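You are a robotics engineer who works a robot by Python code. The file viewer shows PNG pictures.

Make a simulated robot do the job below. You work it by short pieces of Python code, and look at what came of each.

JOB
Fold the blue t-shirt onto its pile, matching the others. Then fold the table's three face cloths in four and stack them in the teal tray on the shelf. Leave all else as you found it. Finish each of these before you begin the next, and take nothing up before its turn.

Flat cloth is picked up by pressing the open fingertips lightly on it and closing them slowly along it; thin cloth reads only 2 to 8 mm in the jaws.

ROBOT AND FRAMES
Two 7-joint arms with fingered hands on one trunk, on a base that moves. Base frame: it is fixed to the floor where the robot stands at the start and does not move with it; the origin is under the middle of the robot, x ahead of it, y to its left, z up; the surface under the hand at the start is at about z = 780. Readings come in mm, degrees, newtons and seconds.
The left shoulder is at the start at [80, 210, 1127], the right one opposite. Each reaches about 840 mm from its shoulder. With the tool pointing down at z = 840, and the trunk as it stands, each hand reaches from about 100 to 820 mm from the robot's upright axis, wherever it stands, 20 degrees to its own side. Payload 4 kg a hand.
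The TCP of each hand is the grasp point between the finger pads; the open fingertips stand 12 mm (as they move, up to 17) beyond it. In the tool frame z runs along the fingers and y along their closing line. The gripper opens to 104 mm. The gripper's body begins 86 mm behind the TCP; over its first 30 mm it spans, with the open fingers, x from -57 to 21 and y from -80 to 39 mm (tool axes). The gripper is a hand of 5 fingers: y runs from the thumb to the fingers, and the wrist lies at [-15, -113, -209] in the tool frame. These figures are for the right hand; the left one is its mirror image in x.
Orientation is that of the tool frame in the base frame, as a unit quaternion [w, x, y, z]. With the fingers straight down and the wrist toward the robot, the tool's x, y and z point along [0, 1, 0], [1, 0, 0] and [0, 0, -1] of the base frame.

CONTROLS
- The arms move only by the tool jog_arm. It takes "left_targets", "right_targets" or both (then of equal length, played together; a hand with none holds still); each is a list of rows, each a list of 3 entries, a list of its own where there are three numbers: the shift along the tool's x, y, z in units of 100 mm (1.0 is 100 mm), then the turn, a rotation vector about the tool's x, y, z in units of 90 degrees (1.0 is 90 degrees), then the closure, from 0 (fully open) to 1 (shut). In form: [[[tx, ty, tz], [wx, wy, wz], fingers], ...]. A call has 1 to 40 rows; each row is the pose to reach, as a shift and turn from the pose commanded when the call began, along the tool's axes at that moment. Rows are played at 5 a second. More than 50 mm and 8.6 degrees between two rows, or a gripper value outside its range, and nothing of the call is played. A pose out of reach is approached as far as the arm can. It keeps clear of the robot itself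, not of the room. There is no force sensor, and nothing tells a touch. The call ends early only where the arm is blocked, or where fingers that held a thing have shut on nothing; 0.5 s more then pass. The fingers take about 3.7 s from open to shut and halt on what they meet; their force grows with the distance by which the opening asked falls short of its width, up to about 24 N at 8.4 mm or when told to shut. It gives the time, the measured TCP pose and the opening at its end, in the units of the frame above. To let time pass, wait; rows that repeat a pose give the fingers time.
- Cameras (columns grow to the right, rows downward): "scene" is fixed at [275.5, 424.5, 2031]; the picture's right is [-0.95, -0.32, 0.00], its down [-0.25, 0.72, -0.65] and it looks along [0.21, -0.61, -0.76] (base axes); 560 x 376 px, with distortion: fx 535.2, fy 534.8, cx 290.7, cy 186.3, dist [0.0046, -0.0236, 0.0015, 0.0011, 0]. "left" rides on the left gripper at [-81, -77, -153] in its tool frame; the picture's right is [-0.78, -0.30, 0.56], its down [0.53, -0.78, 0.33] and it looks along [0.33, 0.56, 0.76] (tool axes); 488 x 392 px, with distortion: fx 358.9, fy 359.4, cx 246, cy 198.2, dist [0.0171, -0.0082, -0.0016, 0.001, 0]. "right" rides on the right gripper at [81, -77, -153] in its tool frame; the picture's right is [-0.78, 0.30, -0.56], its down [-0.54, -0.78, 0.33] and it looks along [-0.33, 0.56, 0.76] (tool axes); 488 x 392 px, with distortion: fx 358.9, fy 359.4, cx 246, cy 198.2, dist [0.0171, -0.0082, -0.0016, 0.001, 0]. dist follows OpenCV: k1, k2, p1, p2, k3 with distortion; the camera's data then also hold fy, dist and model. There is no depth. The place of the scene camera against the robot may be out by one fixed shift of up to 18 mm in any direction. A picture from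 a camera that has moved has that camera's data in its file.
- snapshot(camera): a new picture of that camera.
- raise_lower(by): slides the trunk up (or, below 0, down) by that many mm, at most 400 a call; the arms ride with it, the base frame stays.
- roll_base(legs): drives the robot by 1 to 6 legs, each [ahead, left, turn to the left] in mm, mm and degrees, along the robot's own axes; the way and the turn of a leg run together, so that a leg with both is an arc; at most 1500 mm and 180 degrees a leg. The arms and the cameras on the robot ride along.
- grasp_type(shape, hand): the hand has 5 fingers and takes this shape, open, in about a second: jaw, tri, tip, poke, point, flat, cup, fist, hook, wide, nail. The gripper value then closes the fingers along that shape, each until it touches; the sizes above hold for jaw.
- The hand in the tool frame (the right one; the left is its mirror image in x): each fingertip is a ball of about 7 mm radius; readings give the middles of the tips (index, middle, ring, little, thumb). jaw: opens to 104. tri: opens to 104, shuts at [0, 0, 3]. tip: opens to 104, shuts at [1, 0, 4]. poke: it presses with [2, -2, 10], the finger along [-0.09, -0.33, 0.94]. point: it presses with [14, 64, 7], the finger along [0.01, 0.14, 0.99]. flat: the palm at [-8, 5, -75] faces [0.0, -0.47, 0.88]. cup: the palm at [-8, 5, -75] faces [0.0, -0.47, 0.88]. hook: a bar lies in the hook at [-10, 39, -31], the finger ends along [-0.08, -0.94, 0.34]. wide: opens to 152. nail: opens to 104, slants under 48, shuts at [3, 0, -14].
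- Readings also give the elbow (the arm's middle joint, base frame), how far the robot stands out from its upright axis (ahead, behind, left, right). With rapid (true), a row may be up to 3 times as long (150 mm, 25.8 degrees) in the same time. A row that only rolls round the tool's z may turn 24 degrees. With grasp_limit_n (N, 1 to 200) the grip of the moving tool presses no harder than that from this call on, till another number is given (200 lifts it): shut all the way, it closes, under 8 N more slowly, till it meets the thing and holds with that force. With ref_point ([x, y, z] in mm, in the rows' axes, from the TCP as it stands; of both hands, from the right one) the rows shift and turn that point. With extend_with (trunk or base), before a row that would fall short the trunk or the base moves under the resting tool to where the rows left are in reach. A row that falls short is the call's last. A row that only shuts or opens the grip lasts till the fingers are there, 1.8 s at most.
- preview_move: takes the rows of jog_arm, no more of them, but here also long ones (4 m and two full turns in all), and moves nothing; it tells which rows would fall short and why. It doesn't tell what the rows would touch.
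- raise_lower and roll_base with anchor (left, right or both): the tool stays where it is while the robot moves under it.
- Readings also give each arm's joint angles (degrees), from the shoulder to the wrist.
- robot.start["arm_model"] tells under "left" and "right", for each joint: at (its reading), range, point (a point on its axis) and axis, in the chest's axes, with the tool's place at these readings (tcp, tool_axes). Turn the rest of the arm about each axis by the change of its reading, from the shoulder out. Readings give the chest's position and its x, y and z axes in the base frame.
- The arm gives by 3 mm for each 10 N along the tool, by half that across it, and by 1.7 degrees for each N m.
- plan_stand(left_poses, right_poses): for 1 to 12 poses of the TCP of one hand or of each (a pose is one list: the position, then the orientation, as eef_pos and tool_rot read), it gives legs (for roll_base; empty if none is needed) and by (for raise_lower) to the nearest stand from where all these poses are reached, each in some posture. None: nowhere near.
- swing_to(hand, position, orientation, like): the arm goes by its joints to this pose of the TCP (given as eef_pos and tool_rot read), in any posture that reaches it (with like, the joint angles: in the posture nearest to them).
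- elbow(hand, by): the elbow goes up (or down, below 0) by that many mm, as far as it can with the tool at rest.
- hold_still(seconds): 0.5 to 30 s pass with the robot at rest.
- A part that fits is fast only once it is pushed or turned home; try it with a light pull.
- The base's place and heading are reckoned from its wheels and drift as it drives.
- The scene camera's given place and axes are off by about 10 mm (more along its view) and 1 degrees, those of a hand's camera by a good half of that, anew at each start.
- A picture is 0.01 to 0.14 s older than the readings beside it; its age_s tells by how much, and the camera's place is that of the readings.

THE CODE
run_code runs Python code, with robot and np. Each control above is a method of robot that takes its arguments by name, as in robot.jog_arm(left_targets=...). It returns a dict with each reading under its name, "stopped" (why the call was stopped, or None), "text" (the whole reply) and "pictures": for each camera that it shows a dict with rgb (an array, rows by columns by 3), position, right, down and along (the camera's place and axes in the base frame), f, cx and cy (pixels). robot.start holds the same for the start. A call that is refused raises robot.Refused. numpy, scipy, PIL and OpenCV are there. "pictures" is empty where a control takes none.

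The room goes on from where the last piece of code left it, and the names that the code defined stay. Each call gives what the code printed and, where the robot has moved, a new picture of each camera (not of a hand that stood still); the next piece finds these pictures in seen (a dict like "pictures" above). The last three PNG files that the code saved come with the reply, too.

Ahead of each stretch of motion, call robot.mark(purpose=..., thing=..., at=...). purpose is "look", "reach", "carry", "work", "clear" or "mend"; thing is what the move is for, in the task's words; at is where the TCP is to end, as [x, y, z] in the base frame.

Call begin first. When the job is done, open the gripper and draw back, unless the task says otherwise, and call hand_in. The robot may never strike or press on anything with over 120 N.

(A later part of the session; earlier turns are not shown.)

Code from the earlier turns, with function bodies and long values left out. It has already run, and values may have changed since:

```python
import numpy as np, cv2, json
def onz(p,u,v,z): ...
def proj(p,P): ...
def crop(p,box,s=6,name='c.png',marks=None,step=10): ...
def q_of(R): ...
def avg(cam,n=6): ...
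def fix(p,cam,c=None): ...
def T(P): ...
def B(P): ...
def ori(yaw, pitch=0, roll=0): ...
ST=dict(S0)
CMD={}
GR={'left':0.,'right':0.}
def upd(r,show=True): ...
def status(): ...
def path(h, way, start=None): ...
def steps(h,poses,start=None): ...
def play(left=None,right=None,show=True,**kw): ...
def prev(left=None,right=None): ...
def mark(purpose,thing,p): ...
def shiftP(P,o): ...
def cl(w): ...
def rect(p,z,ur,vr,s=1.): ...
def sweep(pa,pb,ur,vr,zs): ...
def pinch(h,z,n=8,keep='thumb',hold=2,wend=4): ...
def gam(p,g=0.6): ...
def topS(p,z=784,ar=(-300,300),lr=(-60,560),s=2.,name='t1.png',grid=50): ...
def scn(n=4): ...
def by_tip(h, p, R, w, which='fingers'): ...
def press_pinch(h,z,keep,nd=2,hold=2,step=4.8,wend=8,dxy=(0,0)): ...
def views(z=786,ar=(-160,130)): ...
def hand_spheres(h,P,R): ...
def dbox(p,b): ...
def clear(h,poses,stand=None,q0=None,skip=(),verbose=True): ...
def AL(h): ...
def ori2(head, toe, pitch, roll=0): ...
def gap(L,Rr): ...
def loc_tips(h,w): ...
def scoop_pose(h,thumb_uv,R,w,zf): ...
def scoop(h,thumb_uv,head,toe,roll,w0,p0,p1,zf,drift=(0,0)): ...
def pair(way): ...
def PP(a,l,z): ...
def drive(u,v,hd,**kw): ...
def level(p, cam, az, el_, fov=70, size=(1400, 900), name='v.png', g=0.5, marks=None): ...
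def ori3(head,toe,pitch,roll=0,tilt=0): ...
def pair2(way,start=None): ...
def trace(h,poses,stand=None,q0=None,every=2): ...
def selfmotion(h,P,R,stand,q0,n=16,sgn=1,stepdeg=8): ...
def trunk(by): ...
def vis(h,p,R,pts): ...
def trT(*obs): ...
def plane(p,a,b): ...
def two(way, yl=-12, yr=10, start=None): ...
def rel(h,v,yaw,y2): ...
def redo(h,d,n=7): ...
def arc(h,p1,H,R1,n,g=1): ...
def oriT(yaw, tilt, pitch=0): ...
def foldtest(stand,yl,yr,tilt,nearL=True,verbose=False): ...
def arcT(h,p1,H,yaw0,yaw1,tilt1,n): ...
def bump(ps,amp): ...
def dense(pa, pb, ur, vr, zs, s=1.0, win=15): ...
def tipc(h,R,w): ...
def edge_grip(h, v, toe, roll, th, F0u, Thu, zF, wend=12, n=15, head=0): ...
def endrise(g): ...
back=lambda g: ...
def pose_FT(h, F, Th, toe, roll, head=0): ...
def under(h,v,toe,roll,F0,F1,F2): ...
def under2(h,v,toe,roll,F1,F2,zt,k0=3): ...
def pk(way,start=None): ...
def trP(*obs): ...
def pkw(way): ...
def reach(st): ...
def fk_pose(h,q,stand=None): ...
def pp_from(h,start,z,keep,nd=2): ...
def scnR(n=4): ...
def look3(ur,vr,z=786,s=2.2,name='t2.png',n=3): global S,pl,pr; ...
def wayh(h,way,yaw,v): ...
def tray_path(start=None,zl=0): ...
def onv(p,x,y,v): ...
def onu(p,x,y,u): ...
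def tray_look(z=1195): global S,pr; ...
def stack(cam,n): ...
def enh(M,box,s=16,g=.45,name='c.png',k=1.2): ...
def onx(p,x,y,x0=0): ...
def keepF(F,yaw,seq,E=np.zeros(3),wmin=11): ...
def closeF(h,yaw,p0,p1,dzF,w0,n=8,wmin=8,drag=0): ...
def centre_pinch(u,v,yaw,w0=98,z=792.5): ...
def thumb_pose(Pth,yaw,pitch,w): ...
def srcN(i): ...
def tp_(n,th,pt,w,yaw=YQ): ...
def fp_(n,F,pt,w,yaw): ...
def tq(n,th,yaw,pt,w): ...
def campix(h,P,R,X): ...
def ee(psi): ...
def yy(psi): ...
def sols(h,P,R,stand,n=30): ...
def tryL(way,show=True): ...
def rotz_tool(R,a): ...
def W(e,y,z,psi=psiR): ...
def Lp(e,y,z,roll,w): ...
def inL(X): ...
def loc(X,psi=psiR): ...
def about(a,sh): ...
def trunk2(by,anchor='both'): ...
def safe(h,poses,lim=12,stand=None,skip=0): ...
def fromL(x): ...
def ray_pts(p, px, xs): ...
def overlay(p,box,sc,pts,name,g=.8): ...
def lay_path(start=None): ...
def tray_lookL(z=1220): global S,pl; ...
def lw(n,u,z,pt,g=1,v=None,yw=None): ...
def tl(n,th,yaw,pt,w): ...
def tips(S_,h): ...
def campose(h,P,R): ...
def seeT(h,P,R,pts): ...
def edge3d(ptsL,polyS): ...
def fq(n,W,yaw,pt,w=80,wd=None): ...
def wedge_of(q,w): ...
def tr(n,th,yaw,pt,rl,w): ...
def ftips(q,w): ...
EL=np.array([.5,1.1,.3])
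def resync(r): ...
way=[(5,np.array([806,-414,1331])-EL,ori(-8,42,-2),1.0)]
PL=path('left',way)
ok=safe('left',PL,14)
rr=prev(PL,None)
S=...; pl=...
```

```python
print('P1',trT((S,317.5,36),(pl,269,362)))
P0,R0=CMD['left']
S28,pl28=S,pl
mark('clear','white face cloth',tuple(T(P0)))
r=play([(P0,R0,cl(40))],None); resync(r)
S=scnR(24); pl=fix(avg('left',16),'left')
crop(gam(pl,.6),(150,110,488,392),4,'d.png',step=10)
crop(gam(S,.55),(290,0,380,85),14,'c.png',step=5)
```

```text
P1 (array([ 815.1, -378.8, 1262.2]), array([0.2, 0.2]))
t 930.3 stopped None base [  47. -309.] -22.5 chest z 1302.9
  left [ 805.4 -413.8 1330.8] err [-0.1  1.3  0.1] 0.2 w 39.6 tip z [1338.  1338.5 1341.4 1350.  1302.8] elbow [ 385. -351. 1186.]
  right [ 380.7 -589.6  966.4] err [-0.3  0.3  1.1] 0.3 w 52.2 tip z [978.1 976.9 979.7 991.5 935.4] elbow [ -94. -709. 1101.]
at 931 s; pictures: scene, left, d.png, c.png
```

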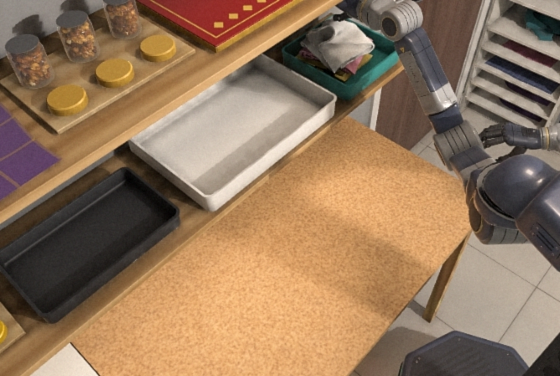

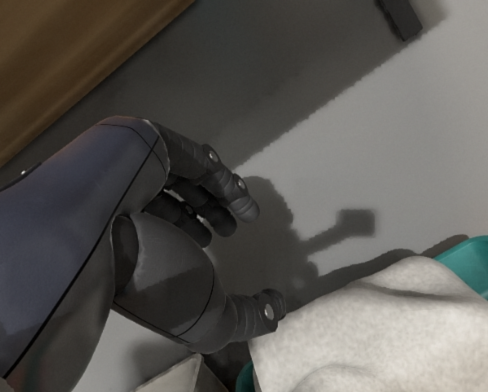

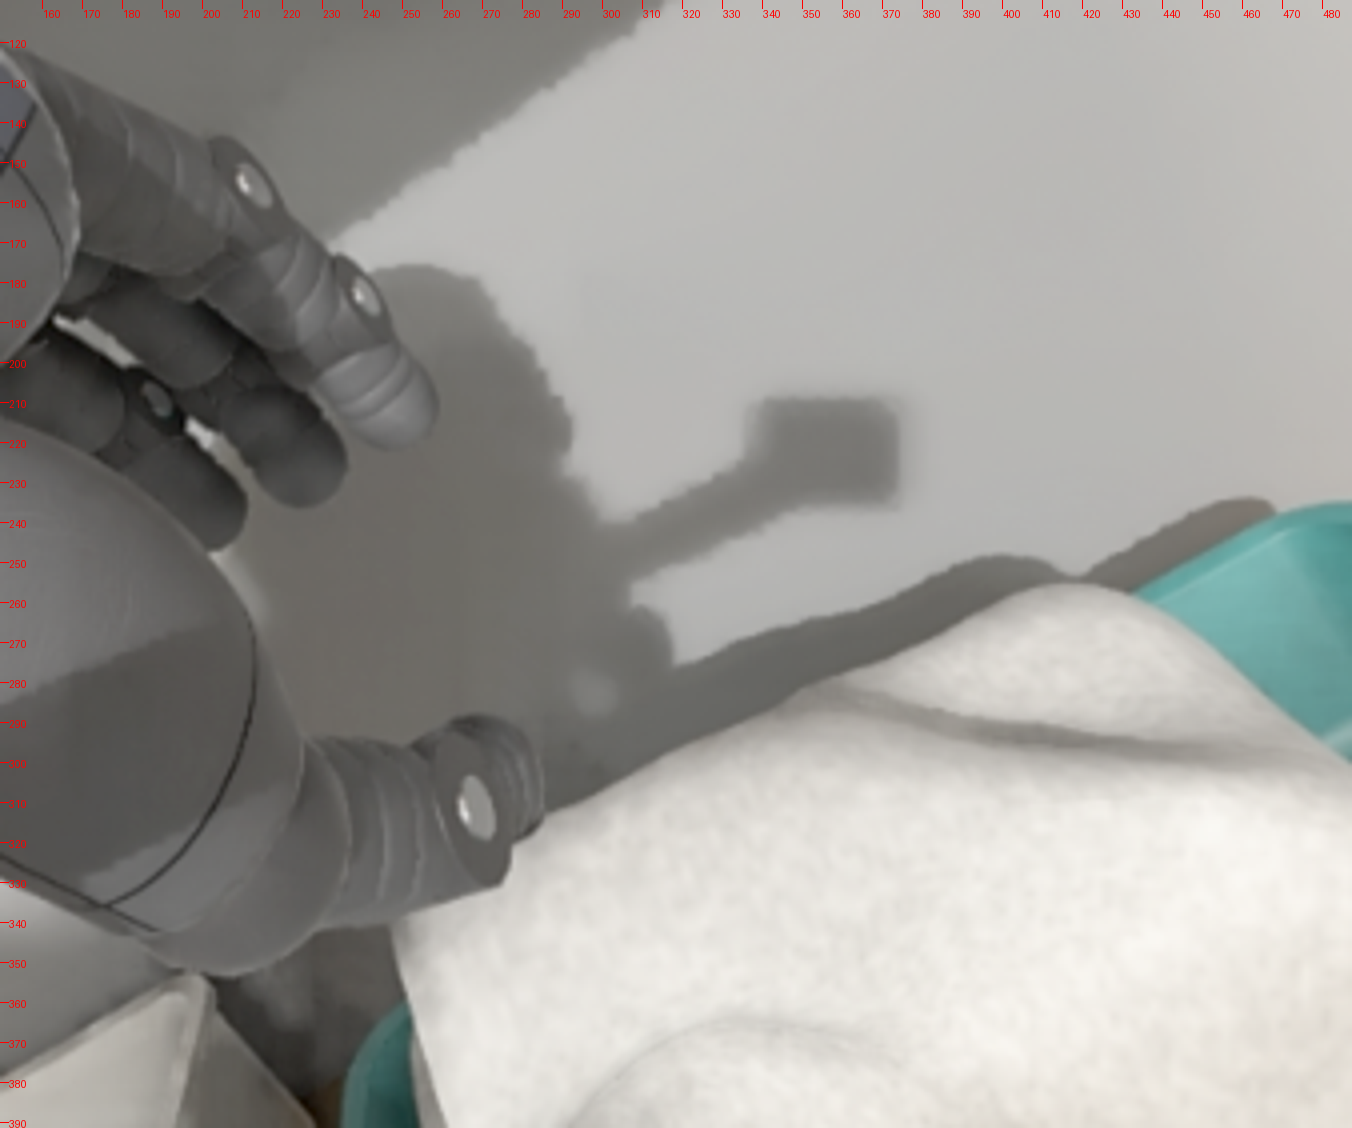

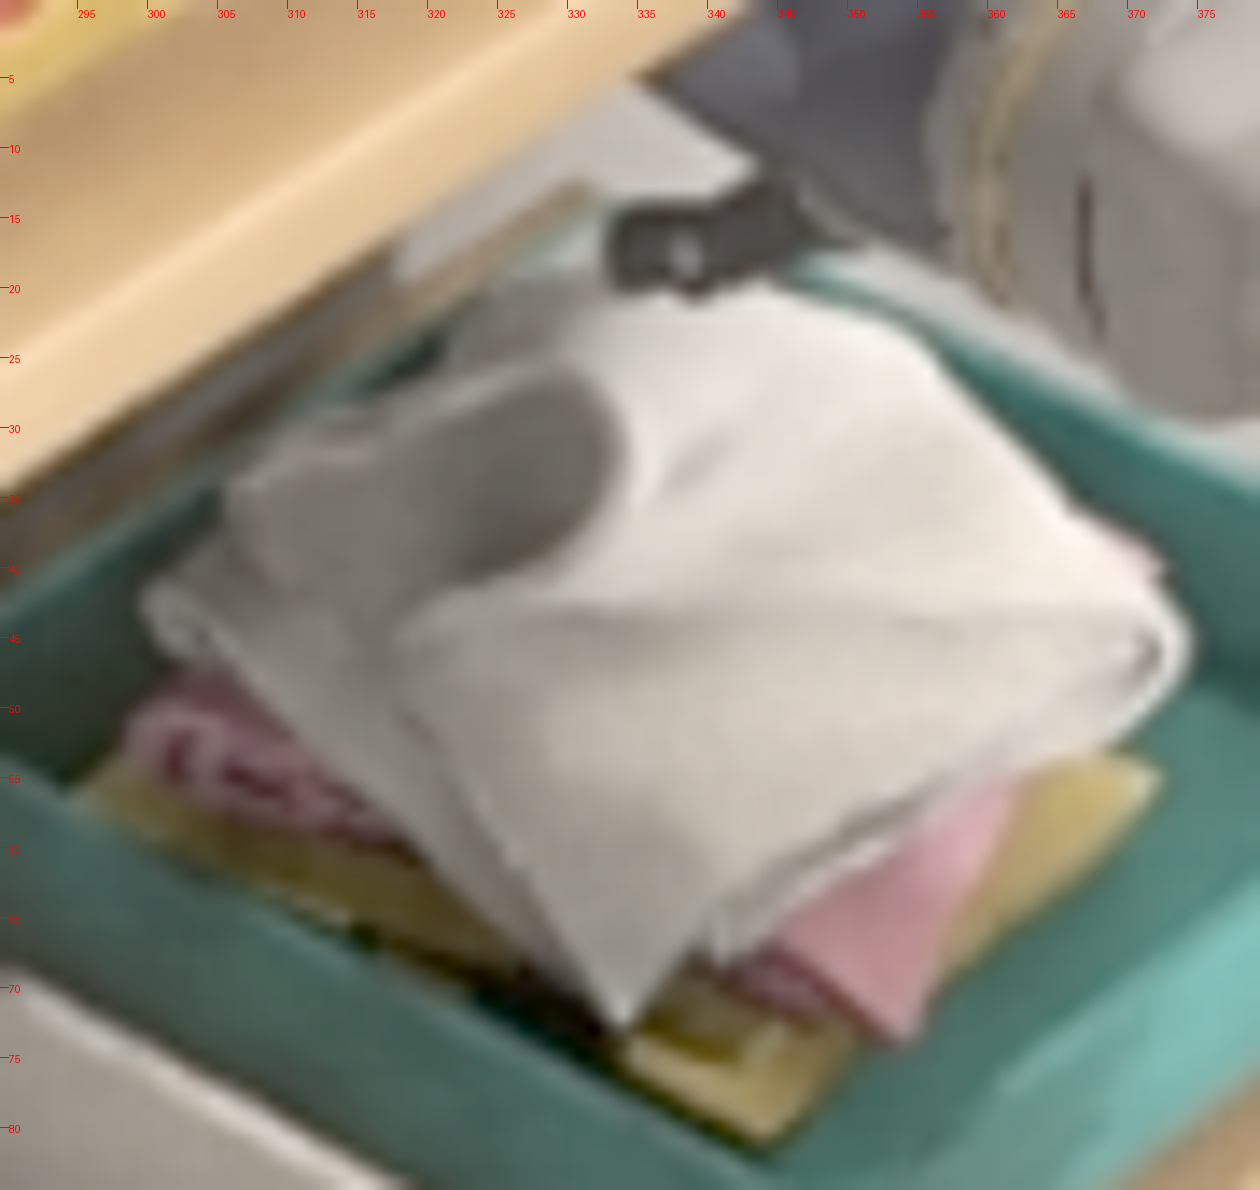

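```python
way=[(3,np.array([770,-405,1338]),ori(-4,45,0),cl(44)),(4,np.array([690,-372,1326]),ori(0,39,0),cl(50))]
PL=path('left',way); ok=safe('left',PL,14); rr=prev(PL,None); print(steps('left',PL))
S29,pl29=S,pl
if ok and 'every row' in rr['text']:
    mark('look','white face cloth',(690,-372,1326))
    r=play(PL,None)
    S=scnR(32); pl=fix(avg('left',16),'left')
    crop(gam(pl,.6),(240,110,488,392),5,'d.png',step=10)
    crop(gam(S,.55),(290,5,380,85),15,'c.png',step=5)
```

```text
left least clearance (28, 'upper', 2, 4)
every row is in reach
left fingertips at the last pose, as now bent (base frame): [[515.0, -621.0, 1340.0], [521.0, -605.0, 1340.0], [526.0, -589.0, 1343.0], [526.0, -573.0, 1353.0], [477.0, -599.0, 1306.0]]
(np.float64(29.1), np.float64(1.8))
t 932.3 stopped None base [  47. -309.] -22.5 chest z 1303.8
  left [ 689.6 -371.1 1325.9] err [-0.4  0.9 -0.1] 0.4 w 49.2 tip z [1336.5 1336.  1338.6 1349.4 1296.6] elbow [ 330. -369. 1150.]
  right [ 380.8 -589.8  966.3] err [-0.2  0.1  1. ] 0.3 w 52.2 tip z [978.  976.8 979.6 991.4 935.3] elbow [ -93. -708. 1101.]
at 932 s; pictures: scene, left, d.png, c.png
```

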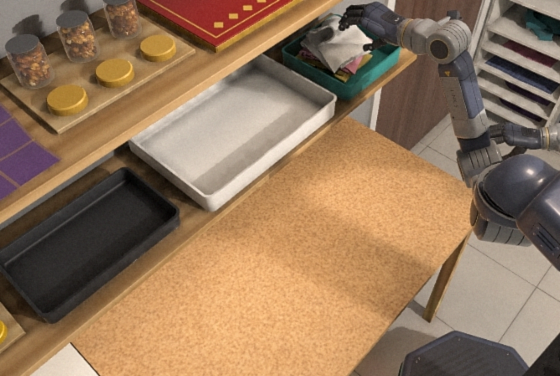

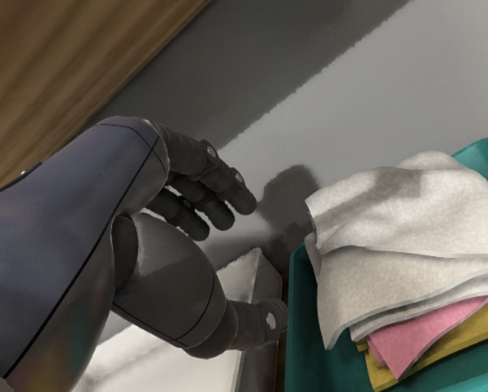

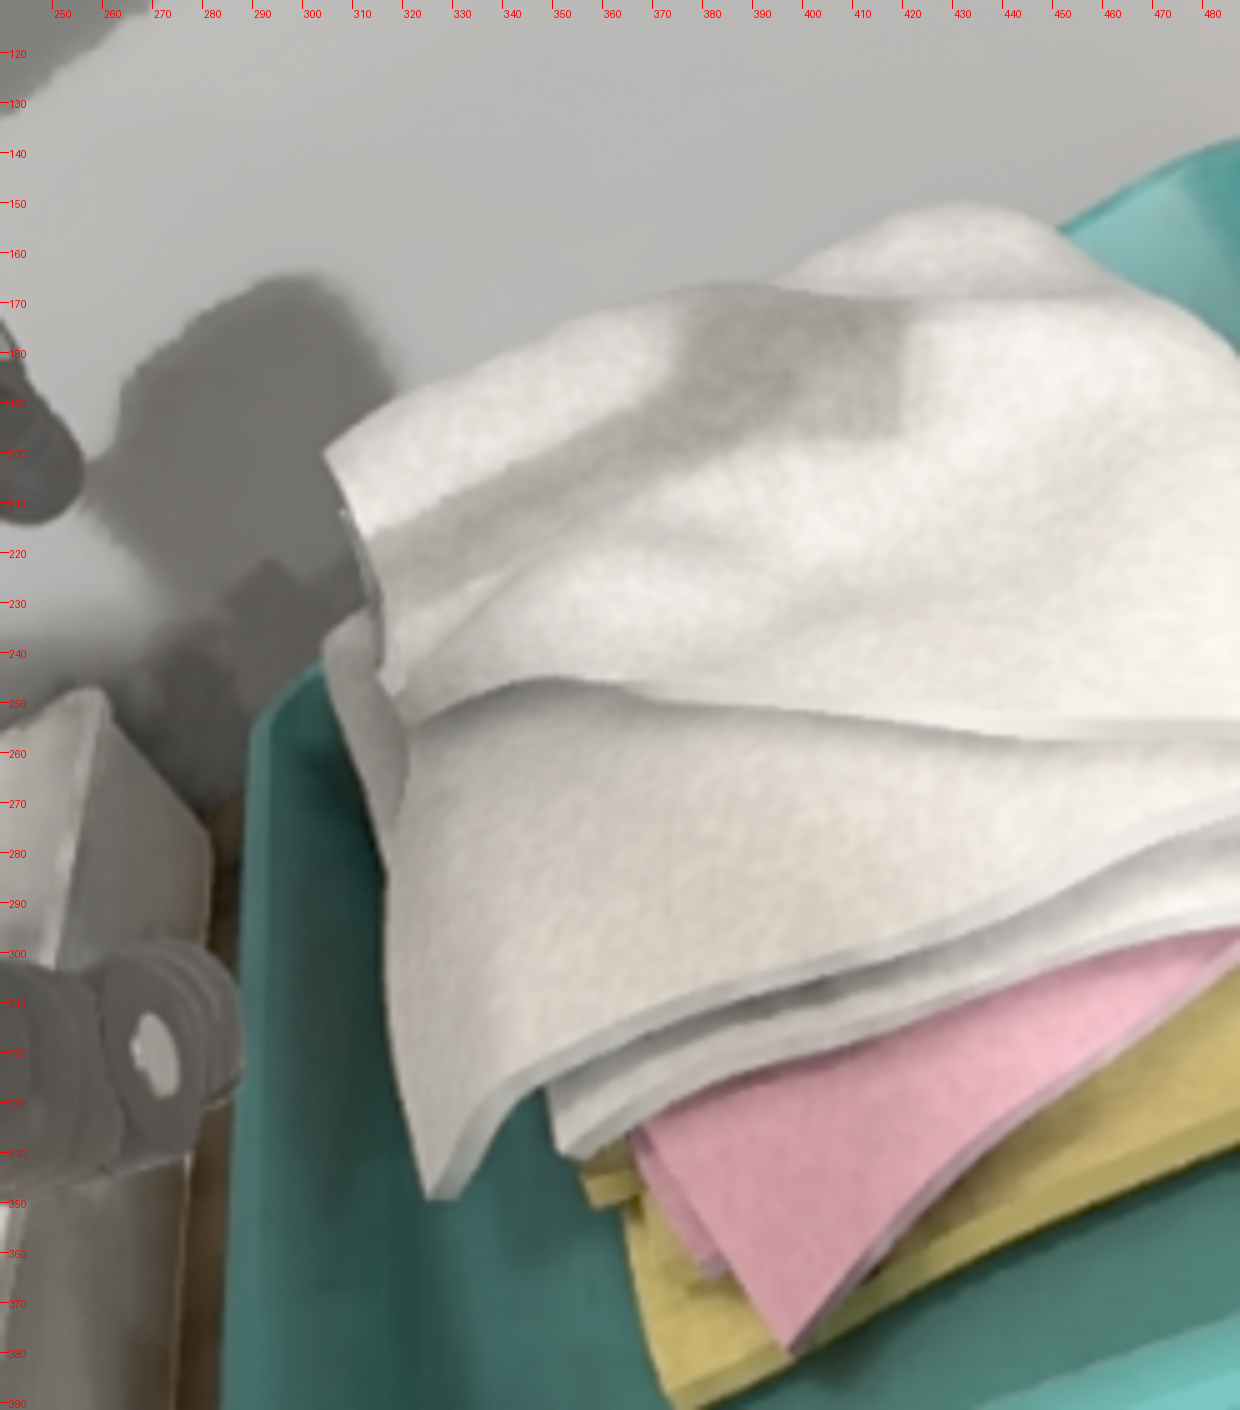

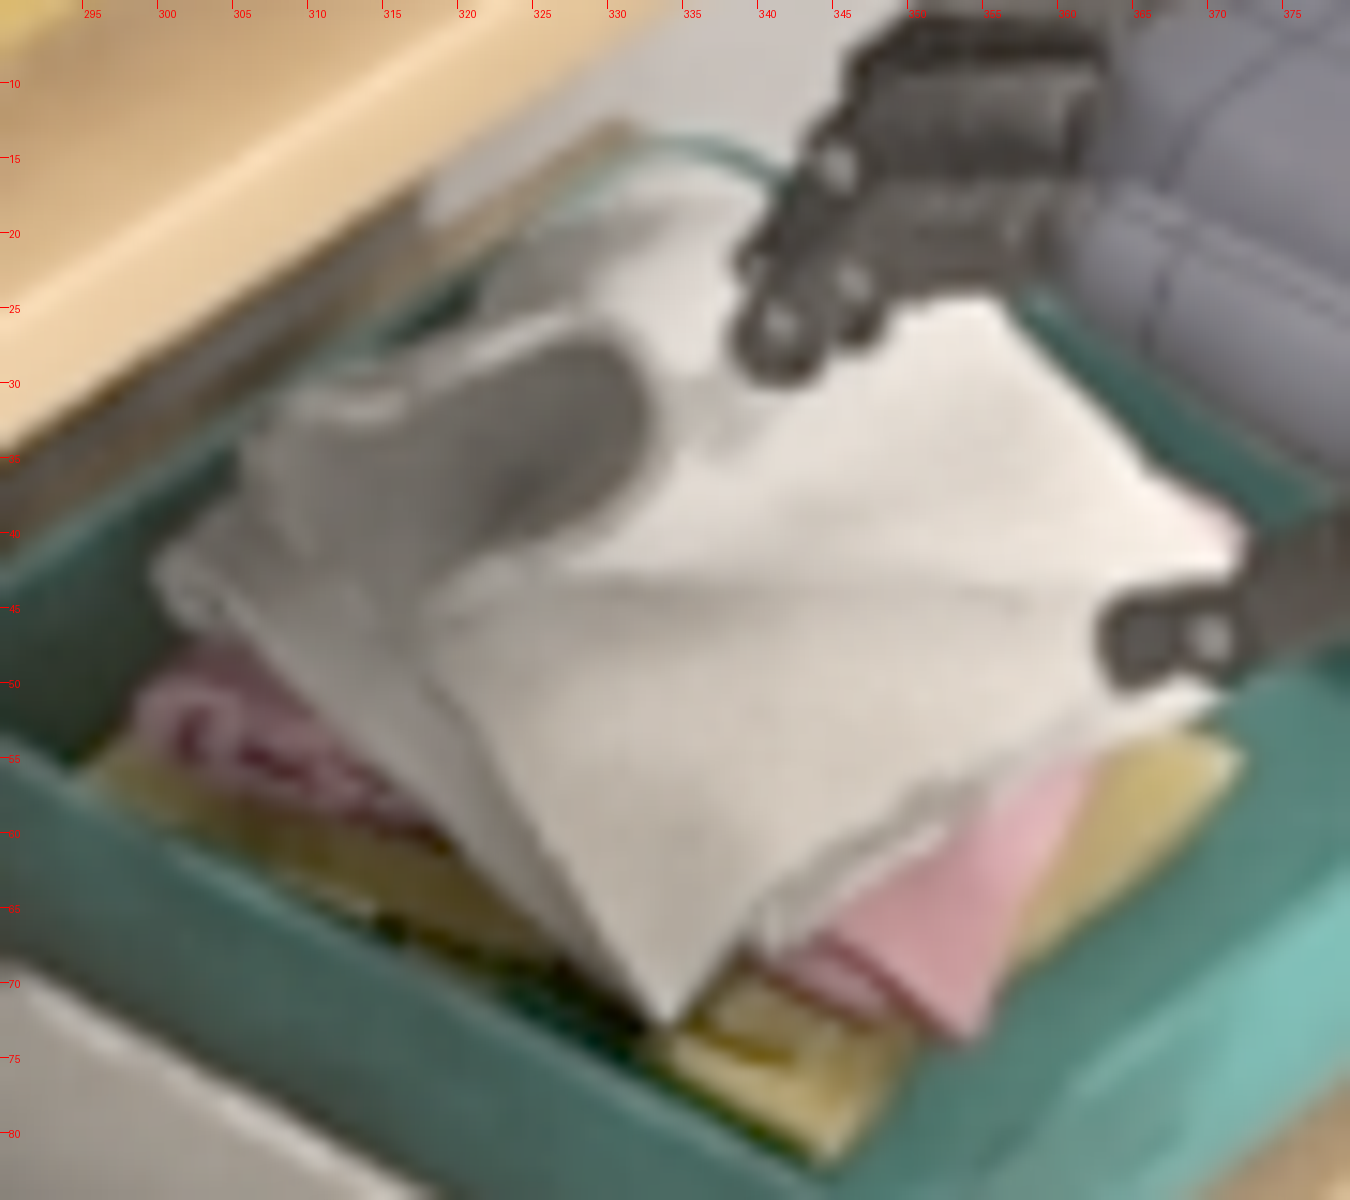

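```python
print('P1',trT((S,318,45),(pl,320,255)),'top',trT((S,329,25.5),(pl,304,200)),'P2',trT((S,334,73),(pl,327,349)),'P4',trT((S,341,68),(pl,353,341)))
print('left edge'); edge3d([(308,210),(313,222),(316,235),(316,246)],[(329,25.5),(332.5,29),(333.5,33),(331,38),(327,40.5),(322,42),(318,45)])
print('near edge'); edge3d([(330,250),(348,244),(370,248),(400,251),(440,256),(480,255)],[(318,45),(323,43.5),(330,42.7),(340,42.7),(350,43),(360,45),(371,45)])
print('ply2 left edge'); edge3d([(321,262),(317,290),(317,315)],[(316,47),(319,51),(323,56),(328,64),(334,73)])
for p in ((305.5,35),(312,30.5),(320,29)): print(p,[T(onz(S,*p,z)).round(0).tolist() for z in (1250,1260,1270,1280)])
```

```text
P1 (array([ 803.6, -368.3, 1244.4]), array([2., 2.])) top (array([ 789.3, -389.6, 1298.6]), array([0.4, 0.4])) P2 (array([ 733.5, -346.9, 1209.8]), array([0.6, 0.6])) P4 (array([ 729.1, -369.5, 1212.6]), array([0.8, 0.8]))
left edge
(308, 210) (array([ 779.9, -389.6, 1293.8]), array([0., 0.]))
(313, 222) (array([ 774. , -388.5, 1285.8]), array([0., 0.]))
(316, 235) (array([ 775.2, -383.6, 1274.7]), array([0.1, 0.1]))
(316, 246) (array([ 796.8, -371.8, 1255.3]), array([0., 0.]))
near edge
(330, 250) (array([ 774. , -385.3, 1258.2]), array([0., 0.]))
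(348, 244) (array([ 816.4, -390.5, 1230.8]), array([0., 0.]))
(370, 248) (array([ 767.1, -412.1, 1247.2]), array([0., 0.]))
(400, 251) (array([ 750.5, -429.9, 1244.5]), array([0., 0.]))
(440, 256) (array([ 740.6, -449.4, 1234.2]), array([0.1, 0.1]))
(480, 255) (array([ 738.3, -469.2, 1223.5]), array([0.1, 0.1]))
ply2 left edge
(321, 262) (array([ 801.6, -364.7, 1236.9]), array([0., 0.]))
(317, 290) (array([ 774.4, -355.4, 1231.9]), array([0.1, 0.1]))
(317, 315) (array([ 755.4, -349.2, 1224.5]), array([0.1, 0.1]))
(305.5, 35) [[852.0, -376.0, 1250.0], [843.0, -365.0, 1260.0], [833.0, -354.0, 1270.0], [823.0, -343.0, 1280.0]]
(312, 30.5) [[853.0, -402.0, 1250.0], [843.0, -390.0, 1260.0], [834.0, -379.0, 1270.0], [824.0, -367.0, 1280.0]]
(320, 29) [[842.0, -420.0, 1250.0], [832.0, -409.0, 1260.0], [823.0, -397.0, 1270.0], [813.0, -385.0, 1280.0]]
at 932 s; pictures: none, as the robot has not moved
```

```python
import inspect
S=scnR(24); pl=fix(avg('left',16),'left')
crop(gam(S,.55),(290,5,380,85),14,'c.png',step=5)
crop(pl,(0,0,488,392),2,'d.png',step=20)
status()
```

```text
t 932.3 stopped None base [  47. -309.] -22.5 chest z 1303.8
  left [ 689.6 -371.1 1325.9] err [-0.4  0.9 -0.1] 0.4 w 49.2 tip z [1336.5 1336.  1338.6 1349.4 1296.6] elbow [ 330. -369. 1150.]
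  right [ 380.8 -589.8  966.3] err [-0.2  0.1  1. ] 0.3 w 52.2 tip z [978.  976.8 979.6 991.4 935.3] elbow [ -93. -708. 1101.]
at 932 s; pictures: c.png, d.png
```

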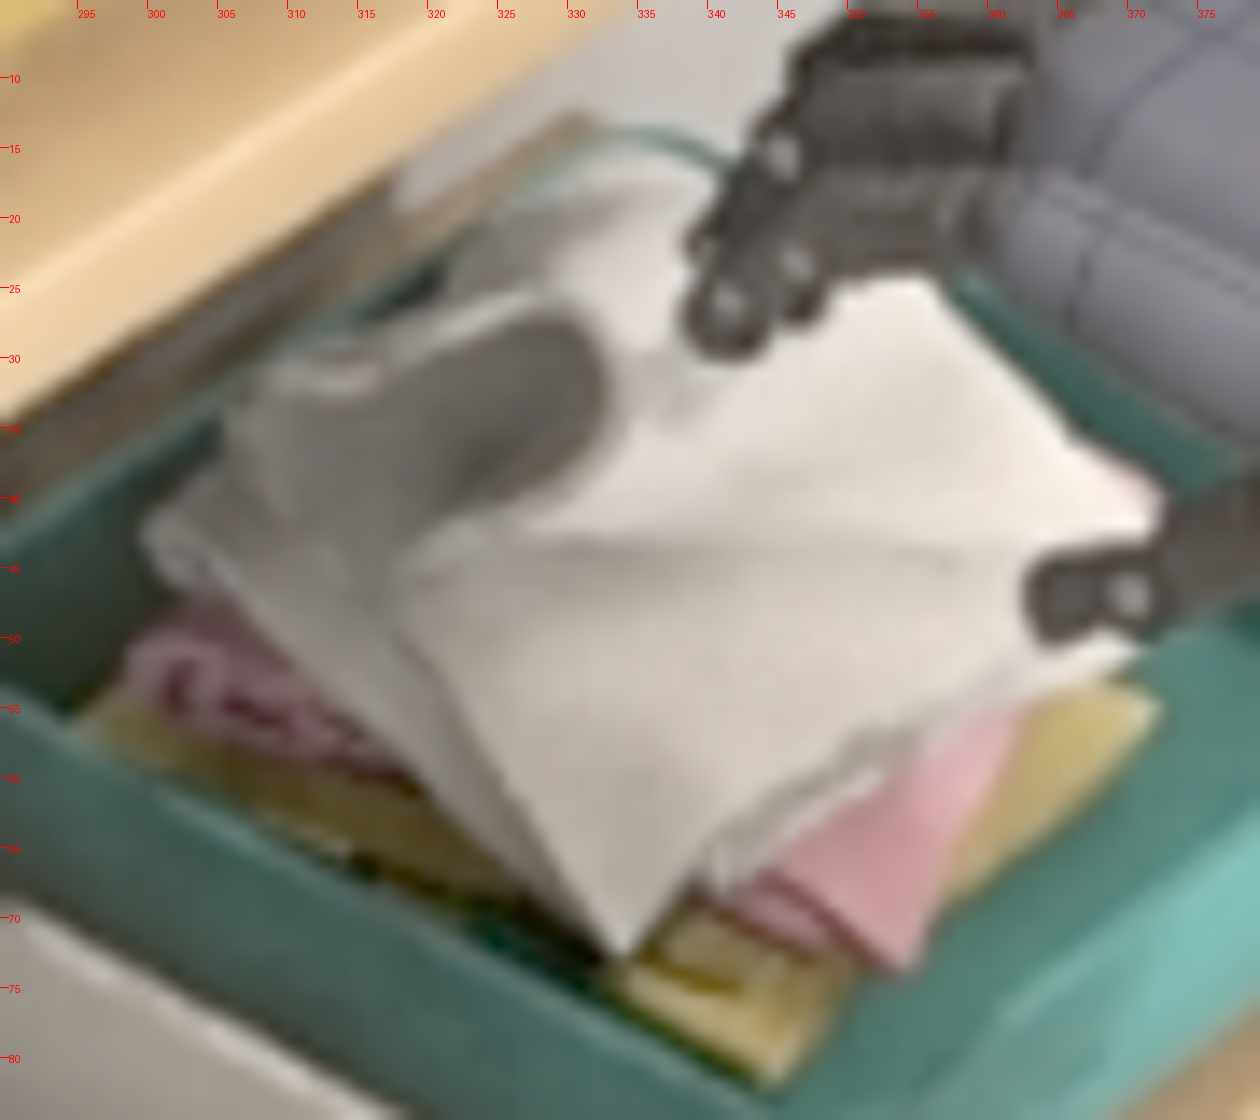

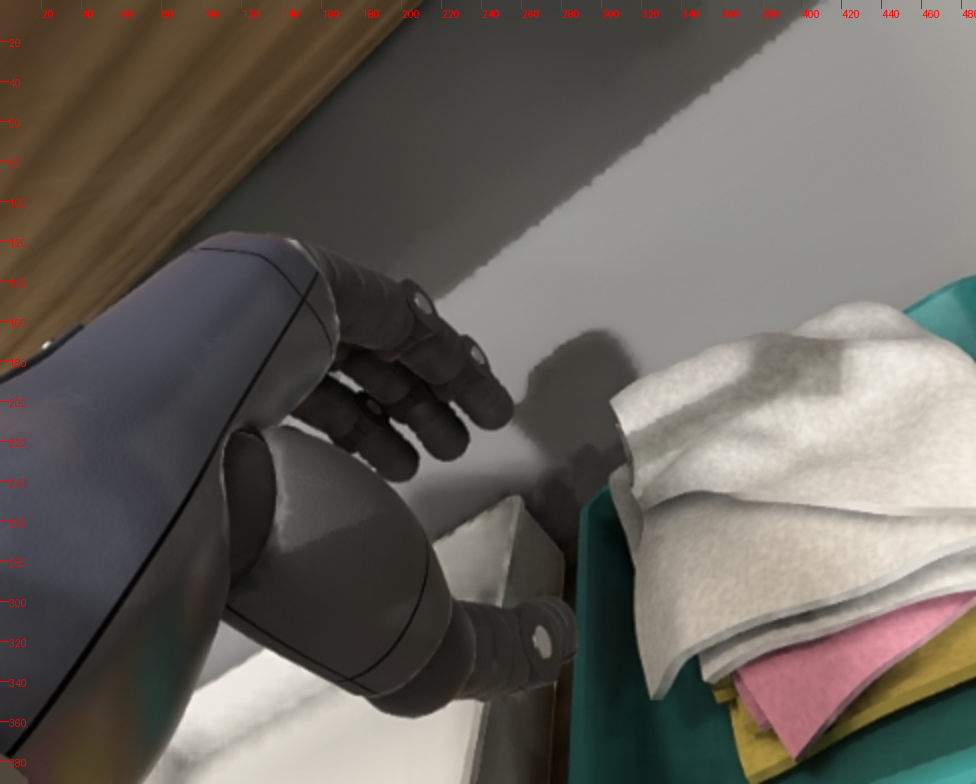

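```python
P_=[(804,-368,1244),(797,-372,1255),(775,-384,1275),(774,-389,1286),(789,-390,1299),(813,-385,1280),(834,-379,1270),(848,-372,1255),(785,-388,1250),(767,-412,1247),(750,-430,1244),(740,-449,1234),(802,-365,1237),(774,-355,1232),(755,-349,1224),(733,-347,1210)]
mS=[proj(S,B(p)) for p in P_]; mL=[proj(pl,B(p)) for p in P_]
crop(gam(S,.55),(298,15,350,65),22,'c.png',marks=mS,step=2)
crop(pl,(290,160,410,280),9,'d.png',marks=mL,step=10)
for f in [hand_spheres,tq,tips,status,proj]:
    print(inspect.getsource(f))
```

```text
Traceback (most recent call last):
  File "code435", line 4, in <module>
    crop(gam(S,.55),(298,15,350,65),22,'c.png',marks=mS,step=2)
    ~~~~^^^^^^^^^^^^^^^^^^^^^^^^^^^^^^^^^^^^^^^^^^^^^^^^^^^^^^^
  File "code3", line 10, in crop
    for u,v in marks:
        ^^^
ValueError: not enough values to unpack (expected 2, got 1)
at 932 s; pictures: none, as the robot has not moved
```

```python
mS=[np.ravel(proj(S,B(p))) for p in P_]; mL=[np.ravel(proj(pl,B(p))) for p in P_]
crop(gam(S,.55),(298,15,350,65),22,'c.png',marks=mS,step=2)
crop(pl,(290,160,410,280),9,'d.png',marks=mL,step=10)
```

```text
at 932 s; pictures: c.png, d.png
```

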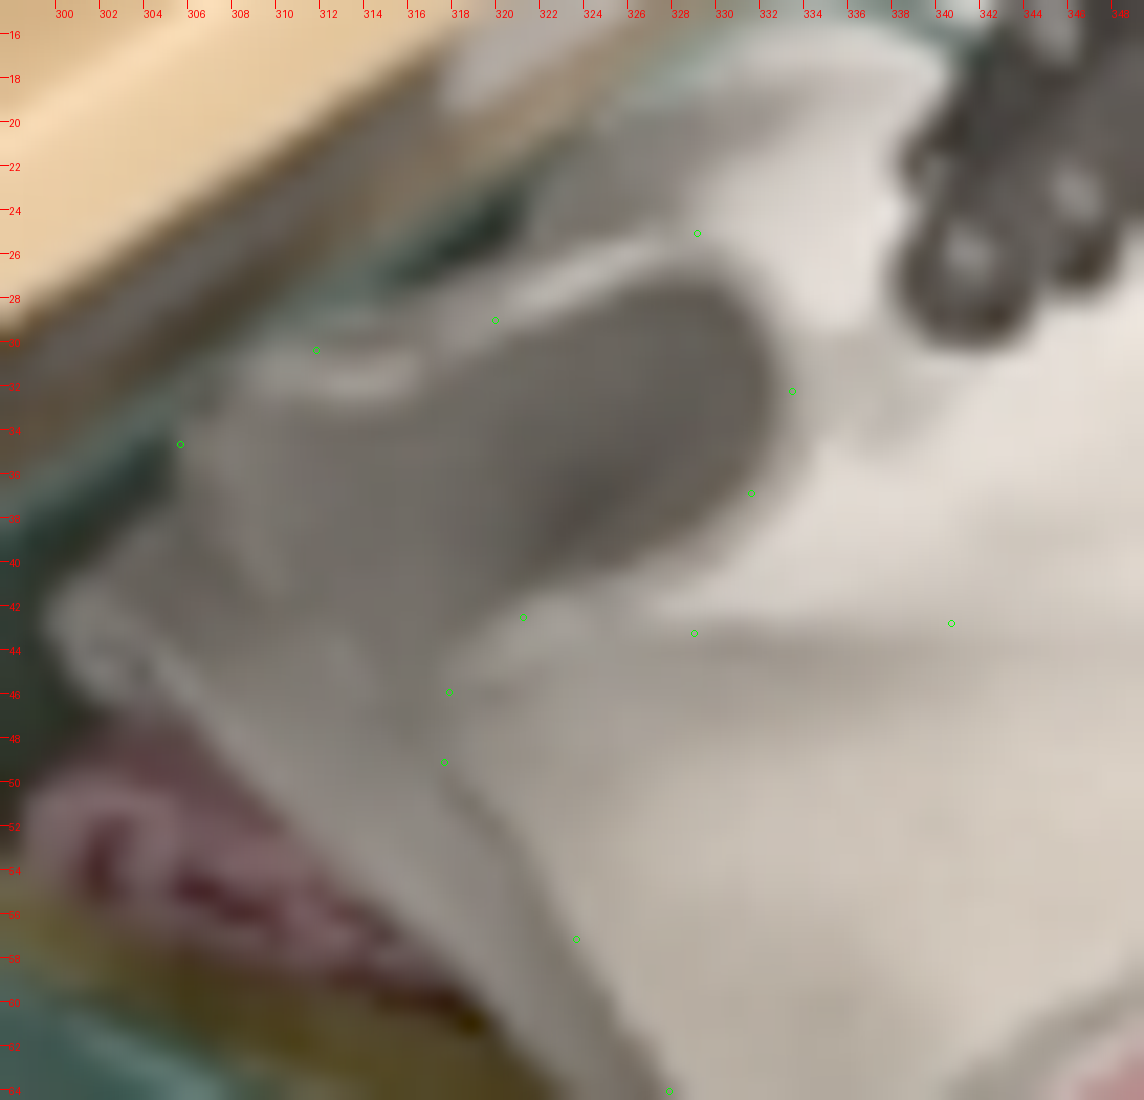

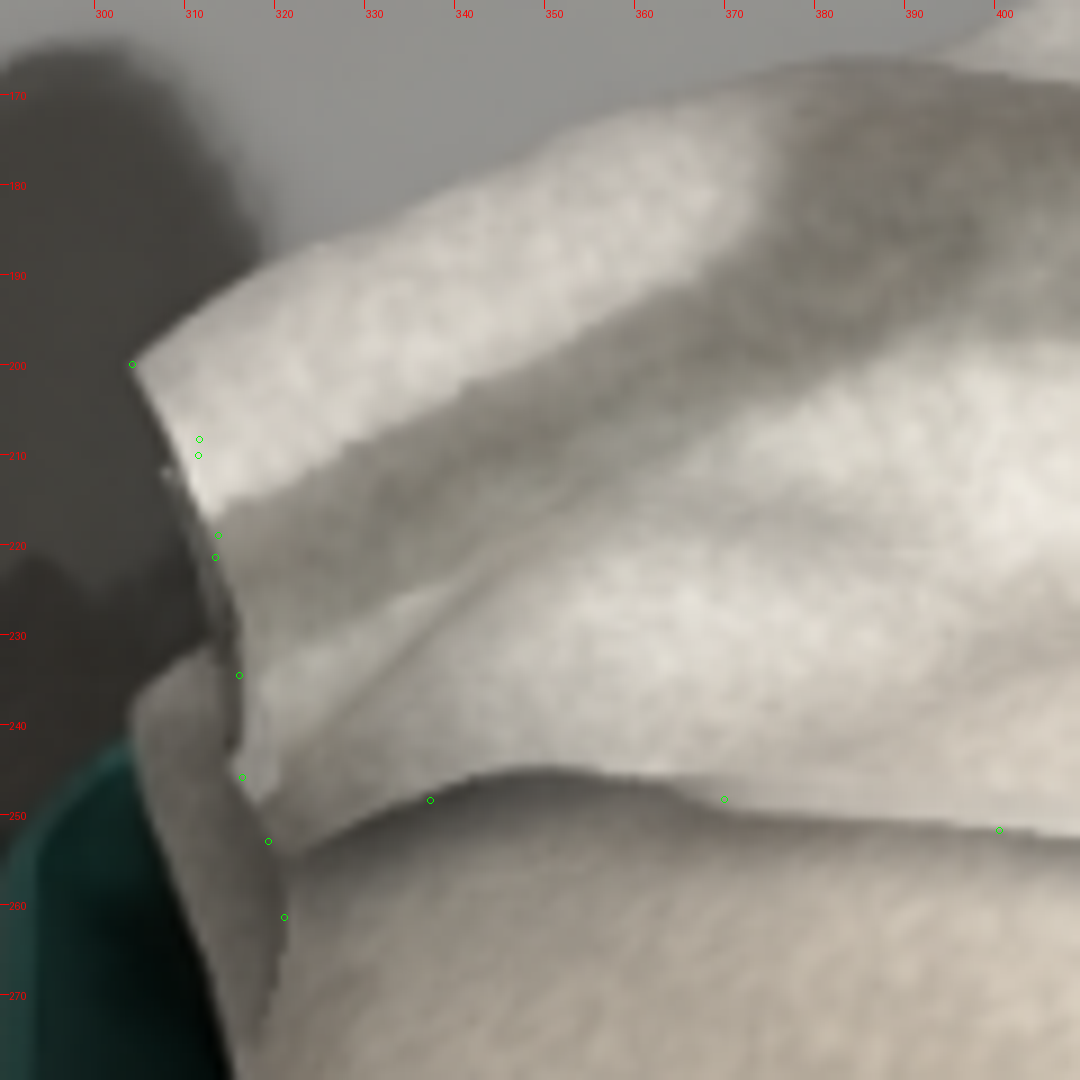

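```python
mark('mend','white face cloth',(785,-382,1260))
r=robot.grasp_type(shape='tip',hand='left'); upd(r,False); GR['left']=0.0
print(r['text'][:900])
print(ST['left_fingertips'],ST['left_width'])
status()
```

```text
time: 933.2
left_eef_pos: [495.4, -606.8, 1326.1]
left_tool_rot: [0.28, 0.784, 0.523, 0.183]
left_width: 95.2
left_shape: tip
left_fingertips: [[-1.3, 54.2, 4.3], [9.0, -3.3, -42.0], [25.5, -8.2, -53.3], [37.4, -9.0, -59.2], [0.3, -58.5, 2.3]]
left_joint angles: [-36.0, 62.8, 25.4, 99.6, -49.7, -74.1, 0.2]
left_elbow: [164.0, -467.0, 1151.0]
right_eef_pos: [126.0, -690.4, 966.4]
right_tool_rot: [0.207, 0.603, 0.728, 0.253]
right_width: 52.2
right_shape: jaw
right_fingertips: [[6.0, 34.6, 3.4], [-10.6, 32.6, 3.3], [-27.2, 33.9, 0.7], [-42.4, 36.3, -12.5], [0.3, -34.2, 3.6]]
right_joint angles: [100.9, 45.7, -117.8, 102.0, 119.4, -37.3, -87.9]
right_elbow: [-357.0, -619.0, 1100.9]
trunk travel left (down, up): [-679.0, 161.0]
robot x, y, heading: [-75.1, -303.3, -45.0]
stands out: [670.0, 270.0, 300.0, 500.0]
chest position: [-72.8, -306.1, 1303.8]
chest axes: [[0.7107, -0.7035, -0.0021], 
[[-1.3, 54.2, 4.3], [9.0, -3.3, -42.0], [25.5, -8.2, -53.3], [37.4, -9.0, -59.2], [0.3, -58.5, 2.3]] 95.2
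t 933.2 stopped None base [  47. -309.] -22.5 chest z 1303.8
  left [ 689.9 -371.  1326.1] err [-0.1  1.   0.1] 0.4 w 95.2 tip z [1349.9 1349.6 1355.2 1359.2 1280.4] elbow [ 330. -369. 1151.]
  right [ 380.6 -589.6  966.4] err [-0.4  0.2  1.1] 0.3 w 52.2 tip z [978.1 976.9 979.7 991.5 935.4] elbow [ -93. -708. 1101.]
at 933 s; pictures: scene, left
```

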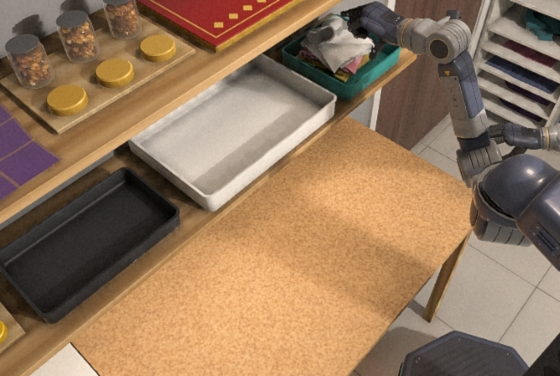

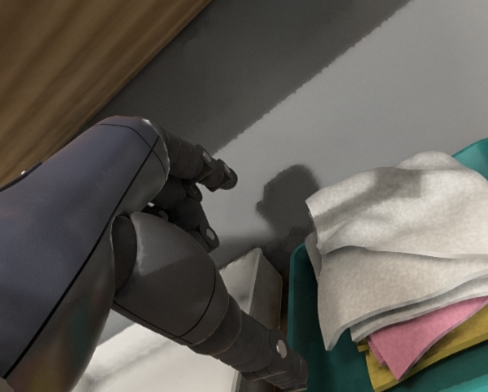

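```python
S0,pl0=S,pl
W=[(8,np.array([745,-352,1300])-EL,ori(-12,30,-14),cl(60)),
   (6,np.array([792,-362,1270])-EL,ori(-26,19,-27),cl(36)),
   (4,np.array([785,-382,1260])-EL,ori(-28,18,-28),cl(34))]
PL=path('left',W)
print(steps('left',PL))
ok=safe('left',PL,14) and 'every row' in prev(PL,None)['text']
print(ok)
for q in W: print(ftips(q,104.5*(1-q[3])))
if ok:
    r=play(PL); print(ST['left_fingertips'])
    S=scnR(24); pl=fix(avg('left',16),'left')
    tp=tips(ST,'left'); print(T(tp).round(0))
    crop(gam(S,.55),(295,5,365,70),17,'c.png',marks=proj(S,tp[[0,4]]),step=5)
    crop(pl,(170,130,370,330),5,'d.png',marks=proj(pl,tp[[0,4]]),step=10)
```

```text
(np.float64(11.9), np.float64(4.1))
left least clearance (8, 'upper', 11, 9)
False
[[778.0, -361.0, 1316.0], [781.0, -345.0, 1312.0], [784.0, -328.0, 1312.0], [782.0, -311.0, 1320.0], [714.0, -350.0, 1280.0]]
[[813.0, -376.0, 1277.0], [820.0, -362.0, 1269.0], [827.0, -347.0, 1265.0], [832.0, -329.0, 1270.0], [769.0, -356.0, 1261.0]]
[[805.0, -396.0, 1266.0], [812.0, -383.0, 1258.0], [819.0, -369.0, 1254.0], [825.0, -351.0, 1258.0], [763.0, -376.0, 1251.0]]
at 933 s; pictures: none, as the robot has not moved
```

```python
W=[(8,np.array([745,-352,1297])-EL,ori(-12,32,-16),cl(60)),
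   (6,np.array([792,-362,1269])-EL,ori(-26,22,-29),cl(36)),
   (4,np.array([785,-382,1260])-EL,ori(-28,19,-29),cl(34))]
PL=path('left',W)
print(steps('left',PL))
ok=safe('left',PL,14) and 'every row' in prev(PL,None)['text']
print(ok)
for q in W: print(ftips(q,104.5*(1-q[3])))
def look_pinch(bs=(295,5,365,70),bl=(170,130,370,330)):
    global S,pl,tp
    S=scnR(24); pl=fix(avg('left',16),'left')
    tp=tips(ST,'left'); print(T(tp).round(0)[[0,4]])
    crop(gam(S,.55),bs,17,'c.png',marks=proj(S,tp[[0,4]]),step=5)
    crop(pl,bl,5,'d.png',marks=proj(pl,tp[[0,4]]),step=10)
if ok:
    r=play(PL); print(ST['left_fingertips'])
    look_pinch()
```

```text
(np.float64(11.7), np.float64(4.0))
left least clearance (21, 'upper', 11, 9)
every row is in reach
left fingertips at the last pose, as now bent (base frame): [[616.0, -690.0, 1272.0], [589.0, -620.0, 1293.0], [598.0, -605.0, 1291.0], [605.0, -594.0, 1290.0], [536.0, -617.0, 1241.0]]
True
[[777.0, -360.0, 1315.0], [781.0, -344.0, 1310.0], [783.0, -327.0, 1309.0], [781.0, -309.0, 1316.0], [714.0, -352.0, 1276.0]]
[[813.0, -375.0, 1277.0], [820.0, -362.0, 1269.0], [826.0, -347.0, 1264.0], [831.0, -328.0, 1268.0], [770.0, -357.0, 1259.0]]
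[[805.0, -396.0, 1267.0], [812.0, -383.0, 1258.0], [819.0, -368.0, 1254.0], [825.0, -350.0, 1258.0], [763.0, -376.0, 1251.0]]
t 939.1 stopped None base [  47. -309.] -22.5 chest z 1303.9
  left [ 784.2 -381.8 1259.4] err [-0.3  1.3 -0.3] 0.2 w 36.6 tip z [1256.2 1286.9 1284.  1283.5 1242.7] elbow [ 437. -317. 1233.]
  right [ 380.9 -589.3  966.5] err [-0.1  0.6  1.2] 0.3 w 52.2 tip z [978.2 977.  979.8 991.6 935.5] elbow [ -94. -709. 1101.]
[[-1.0, 24.1, 4.3], [8.4, -3.7, -47.8], [23.8, -7.8, -54.8], [36.7, -7.9, -61.7], [0.5, -25.1, 2.8]]
[[ 806. -392. 1263.]
 [ 762. -375. 1250.]]
at 939 s; pictures: scene, left, c.png, d.png
```

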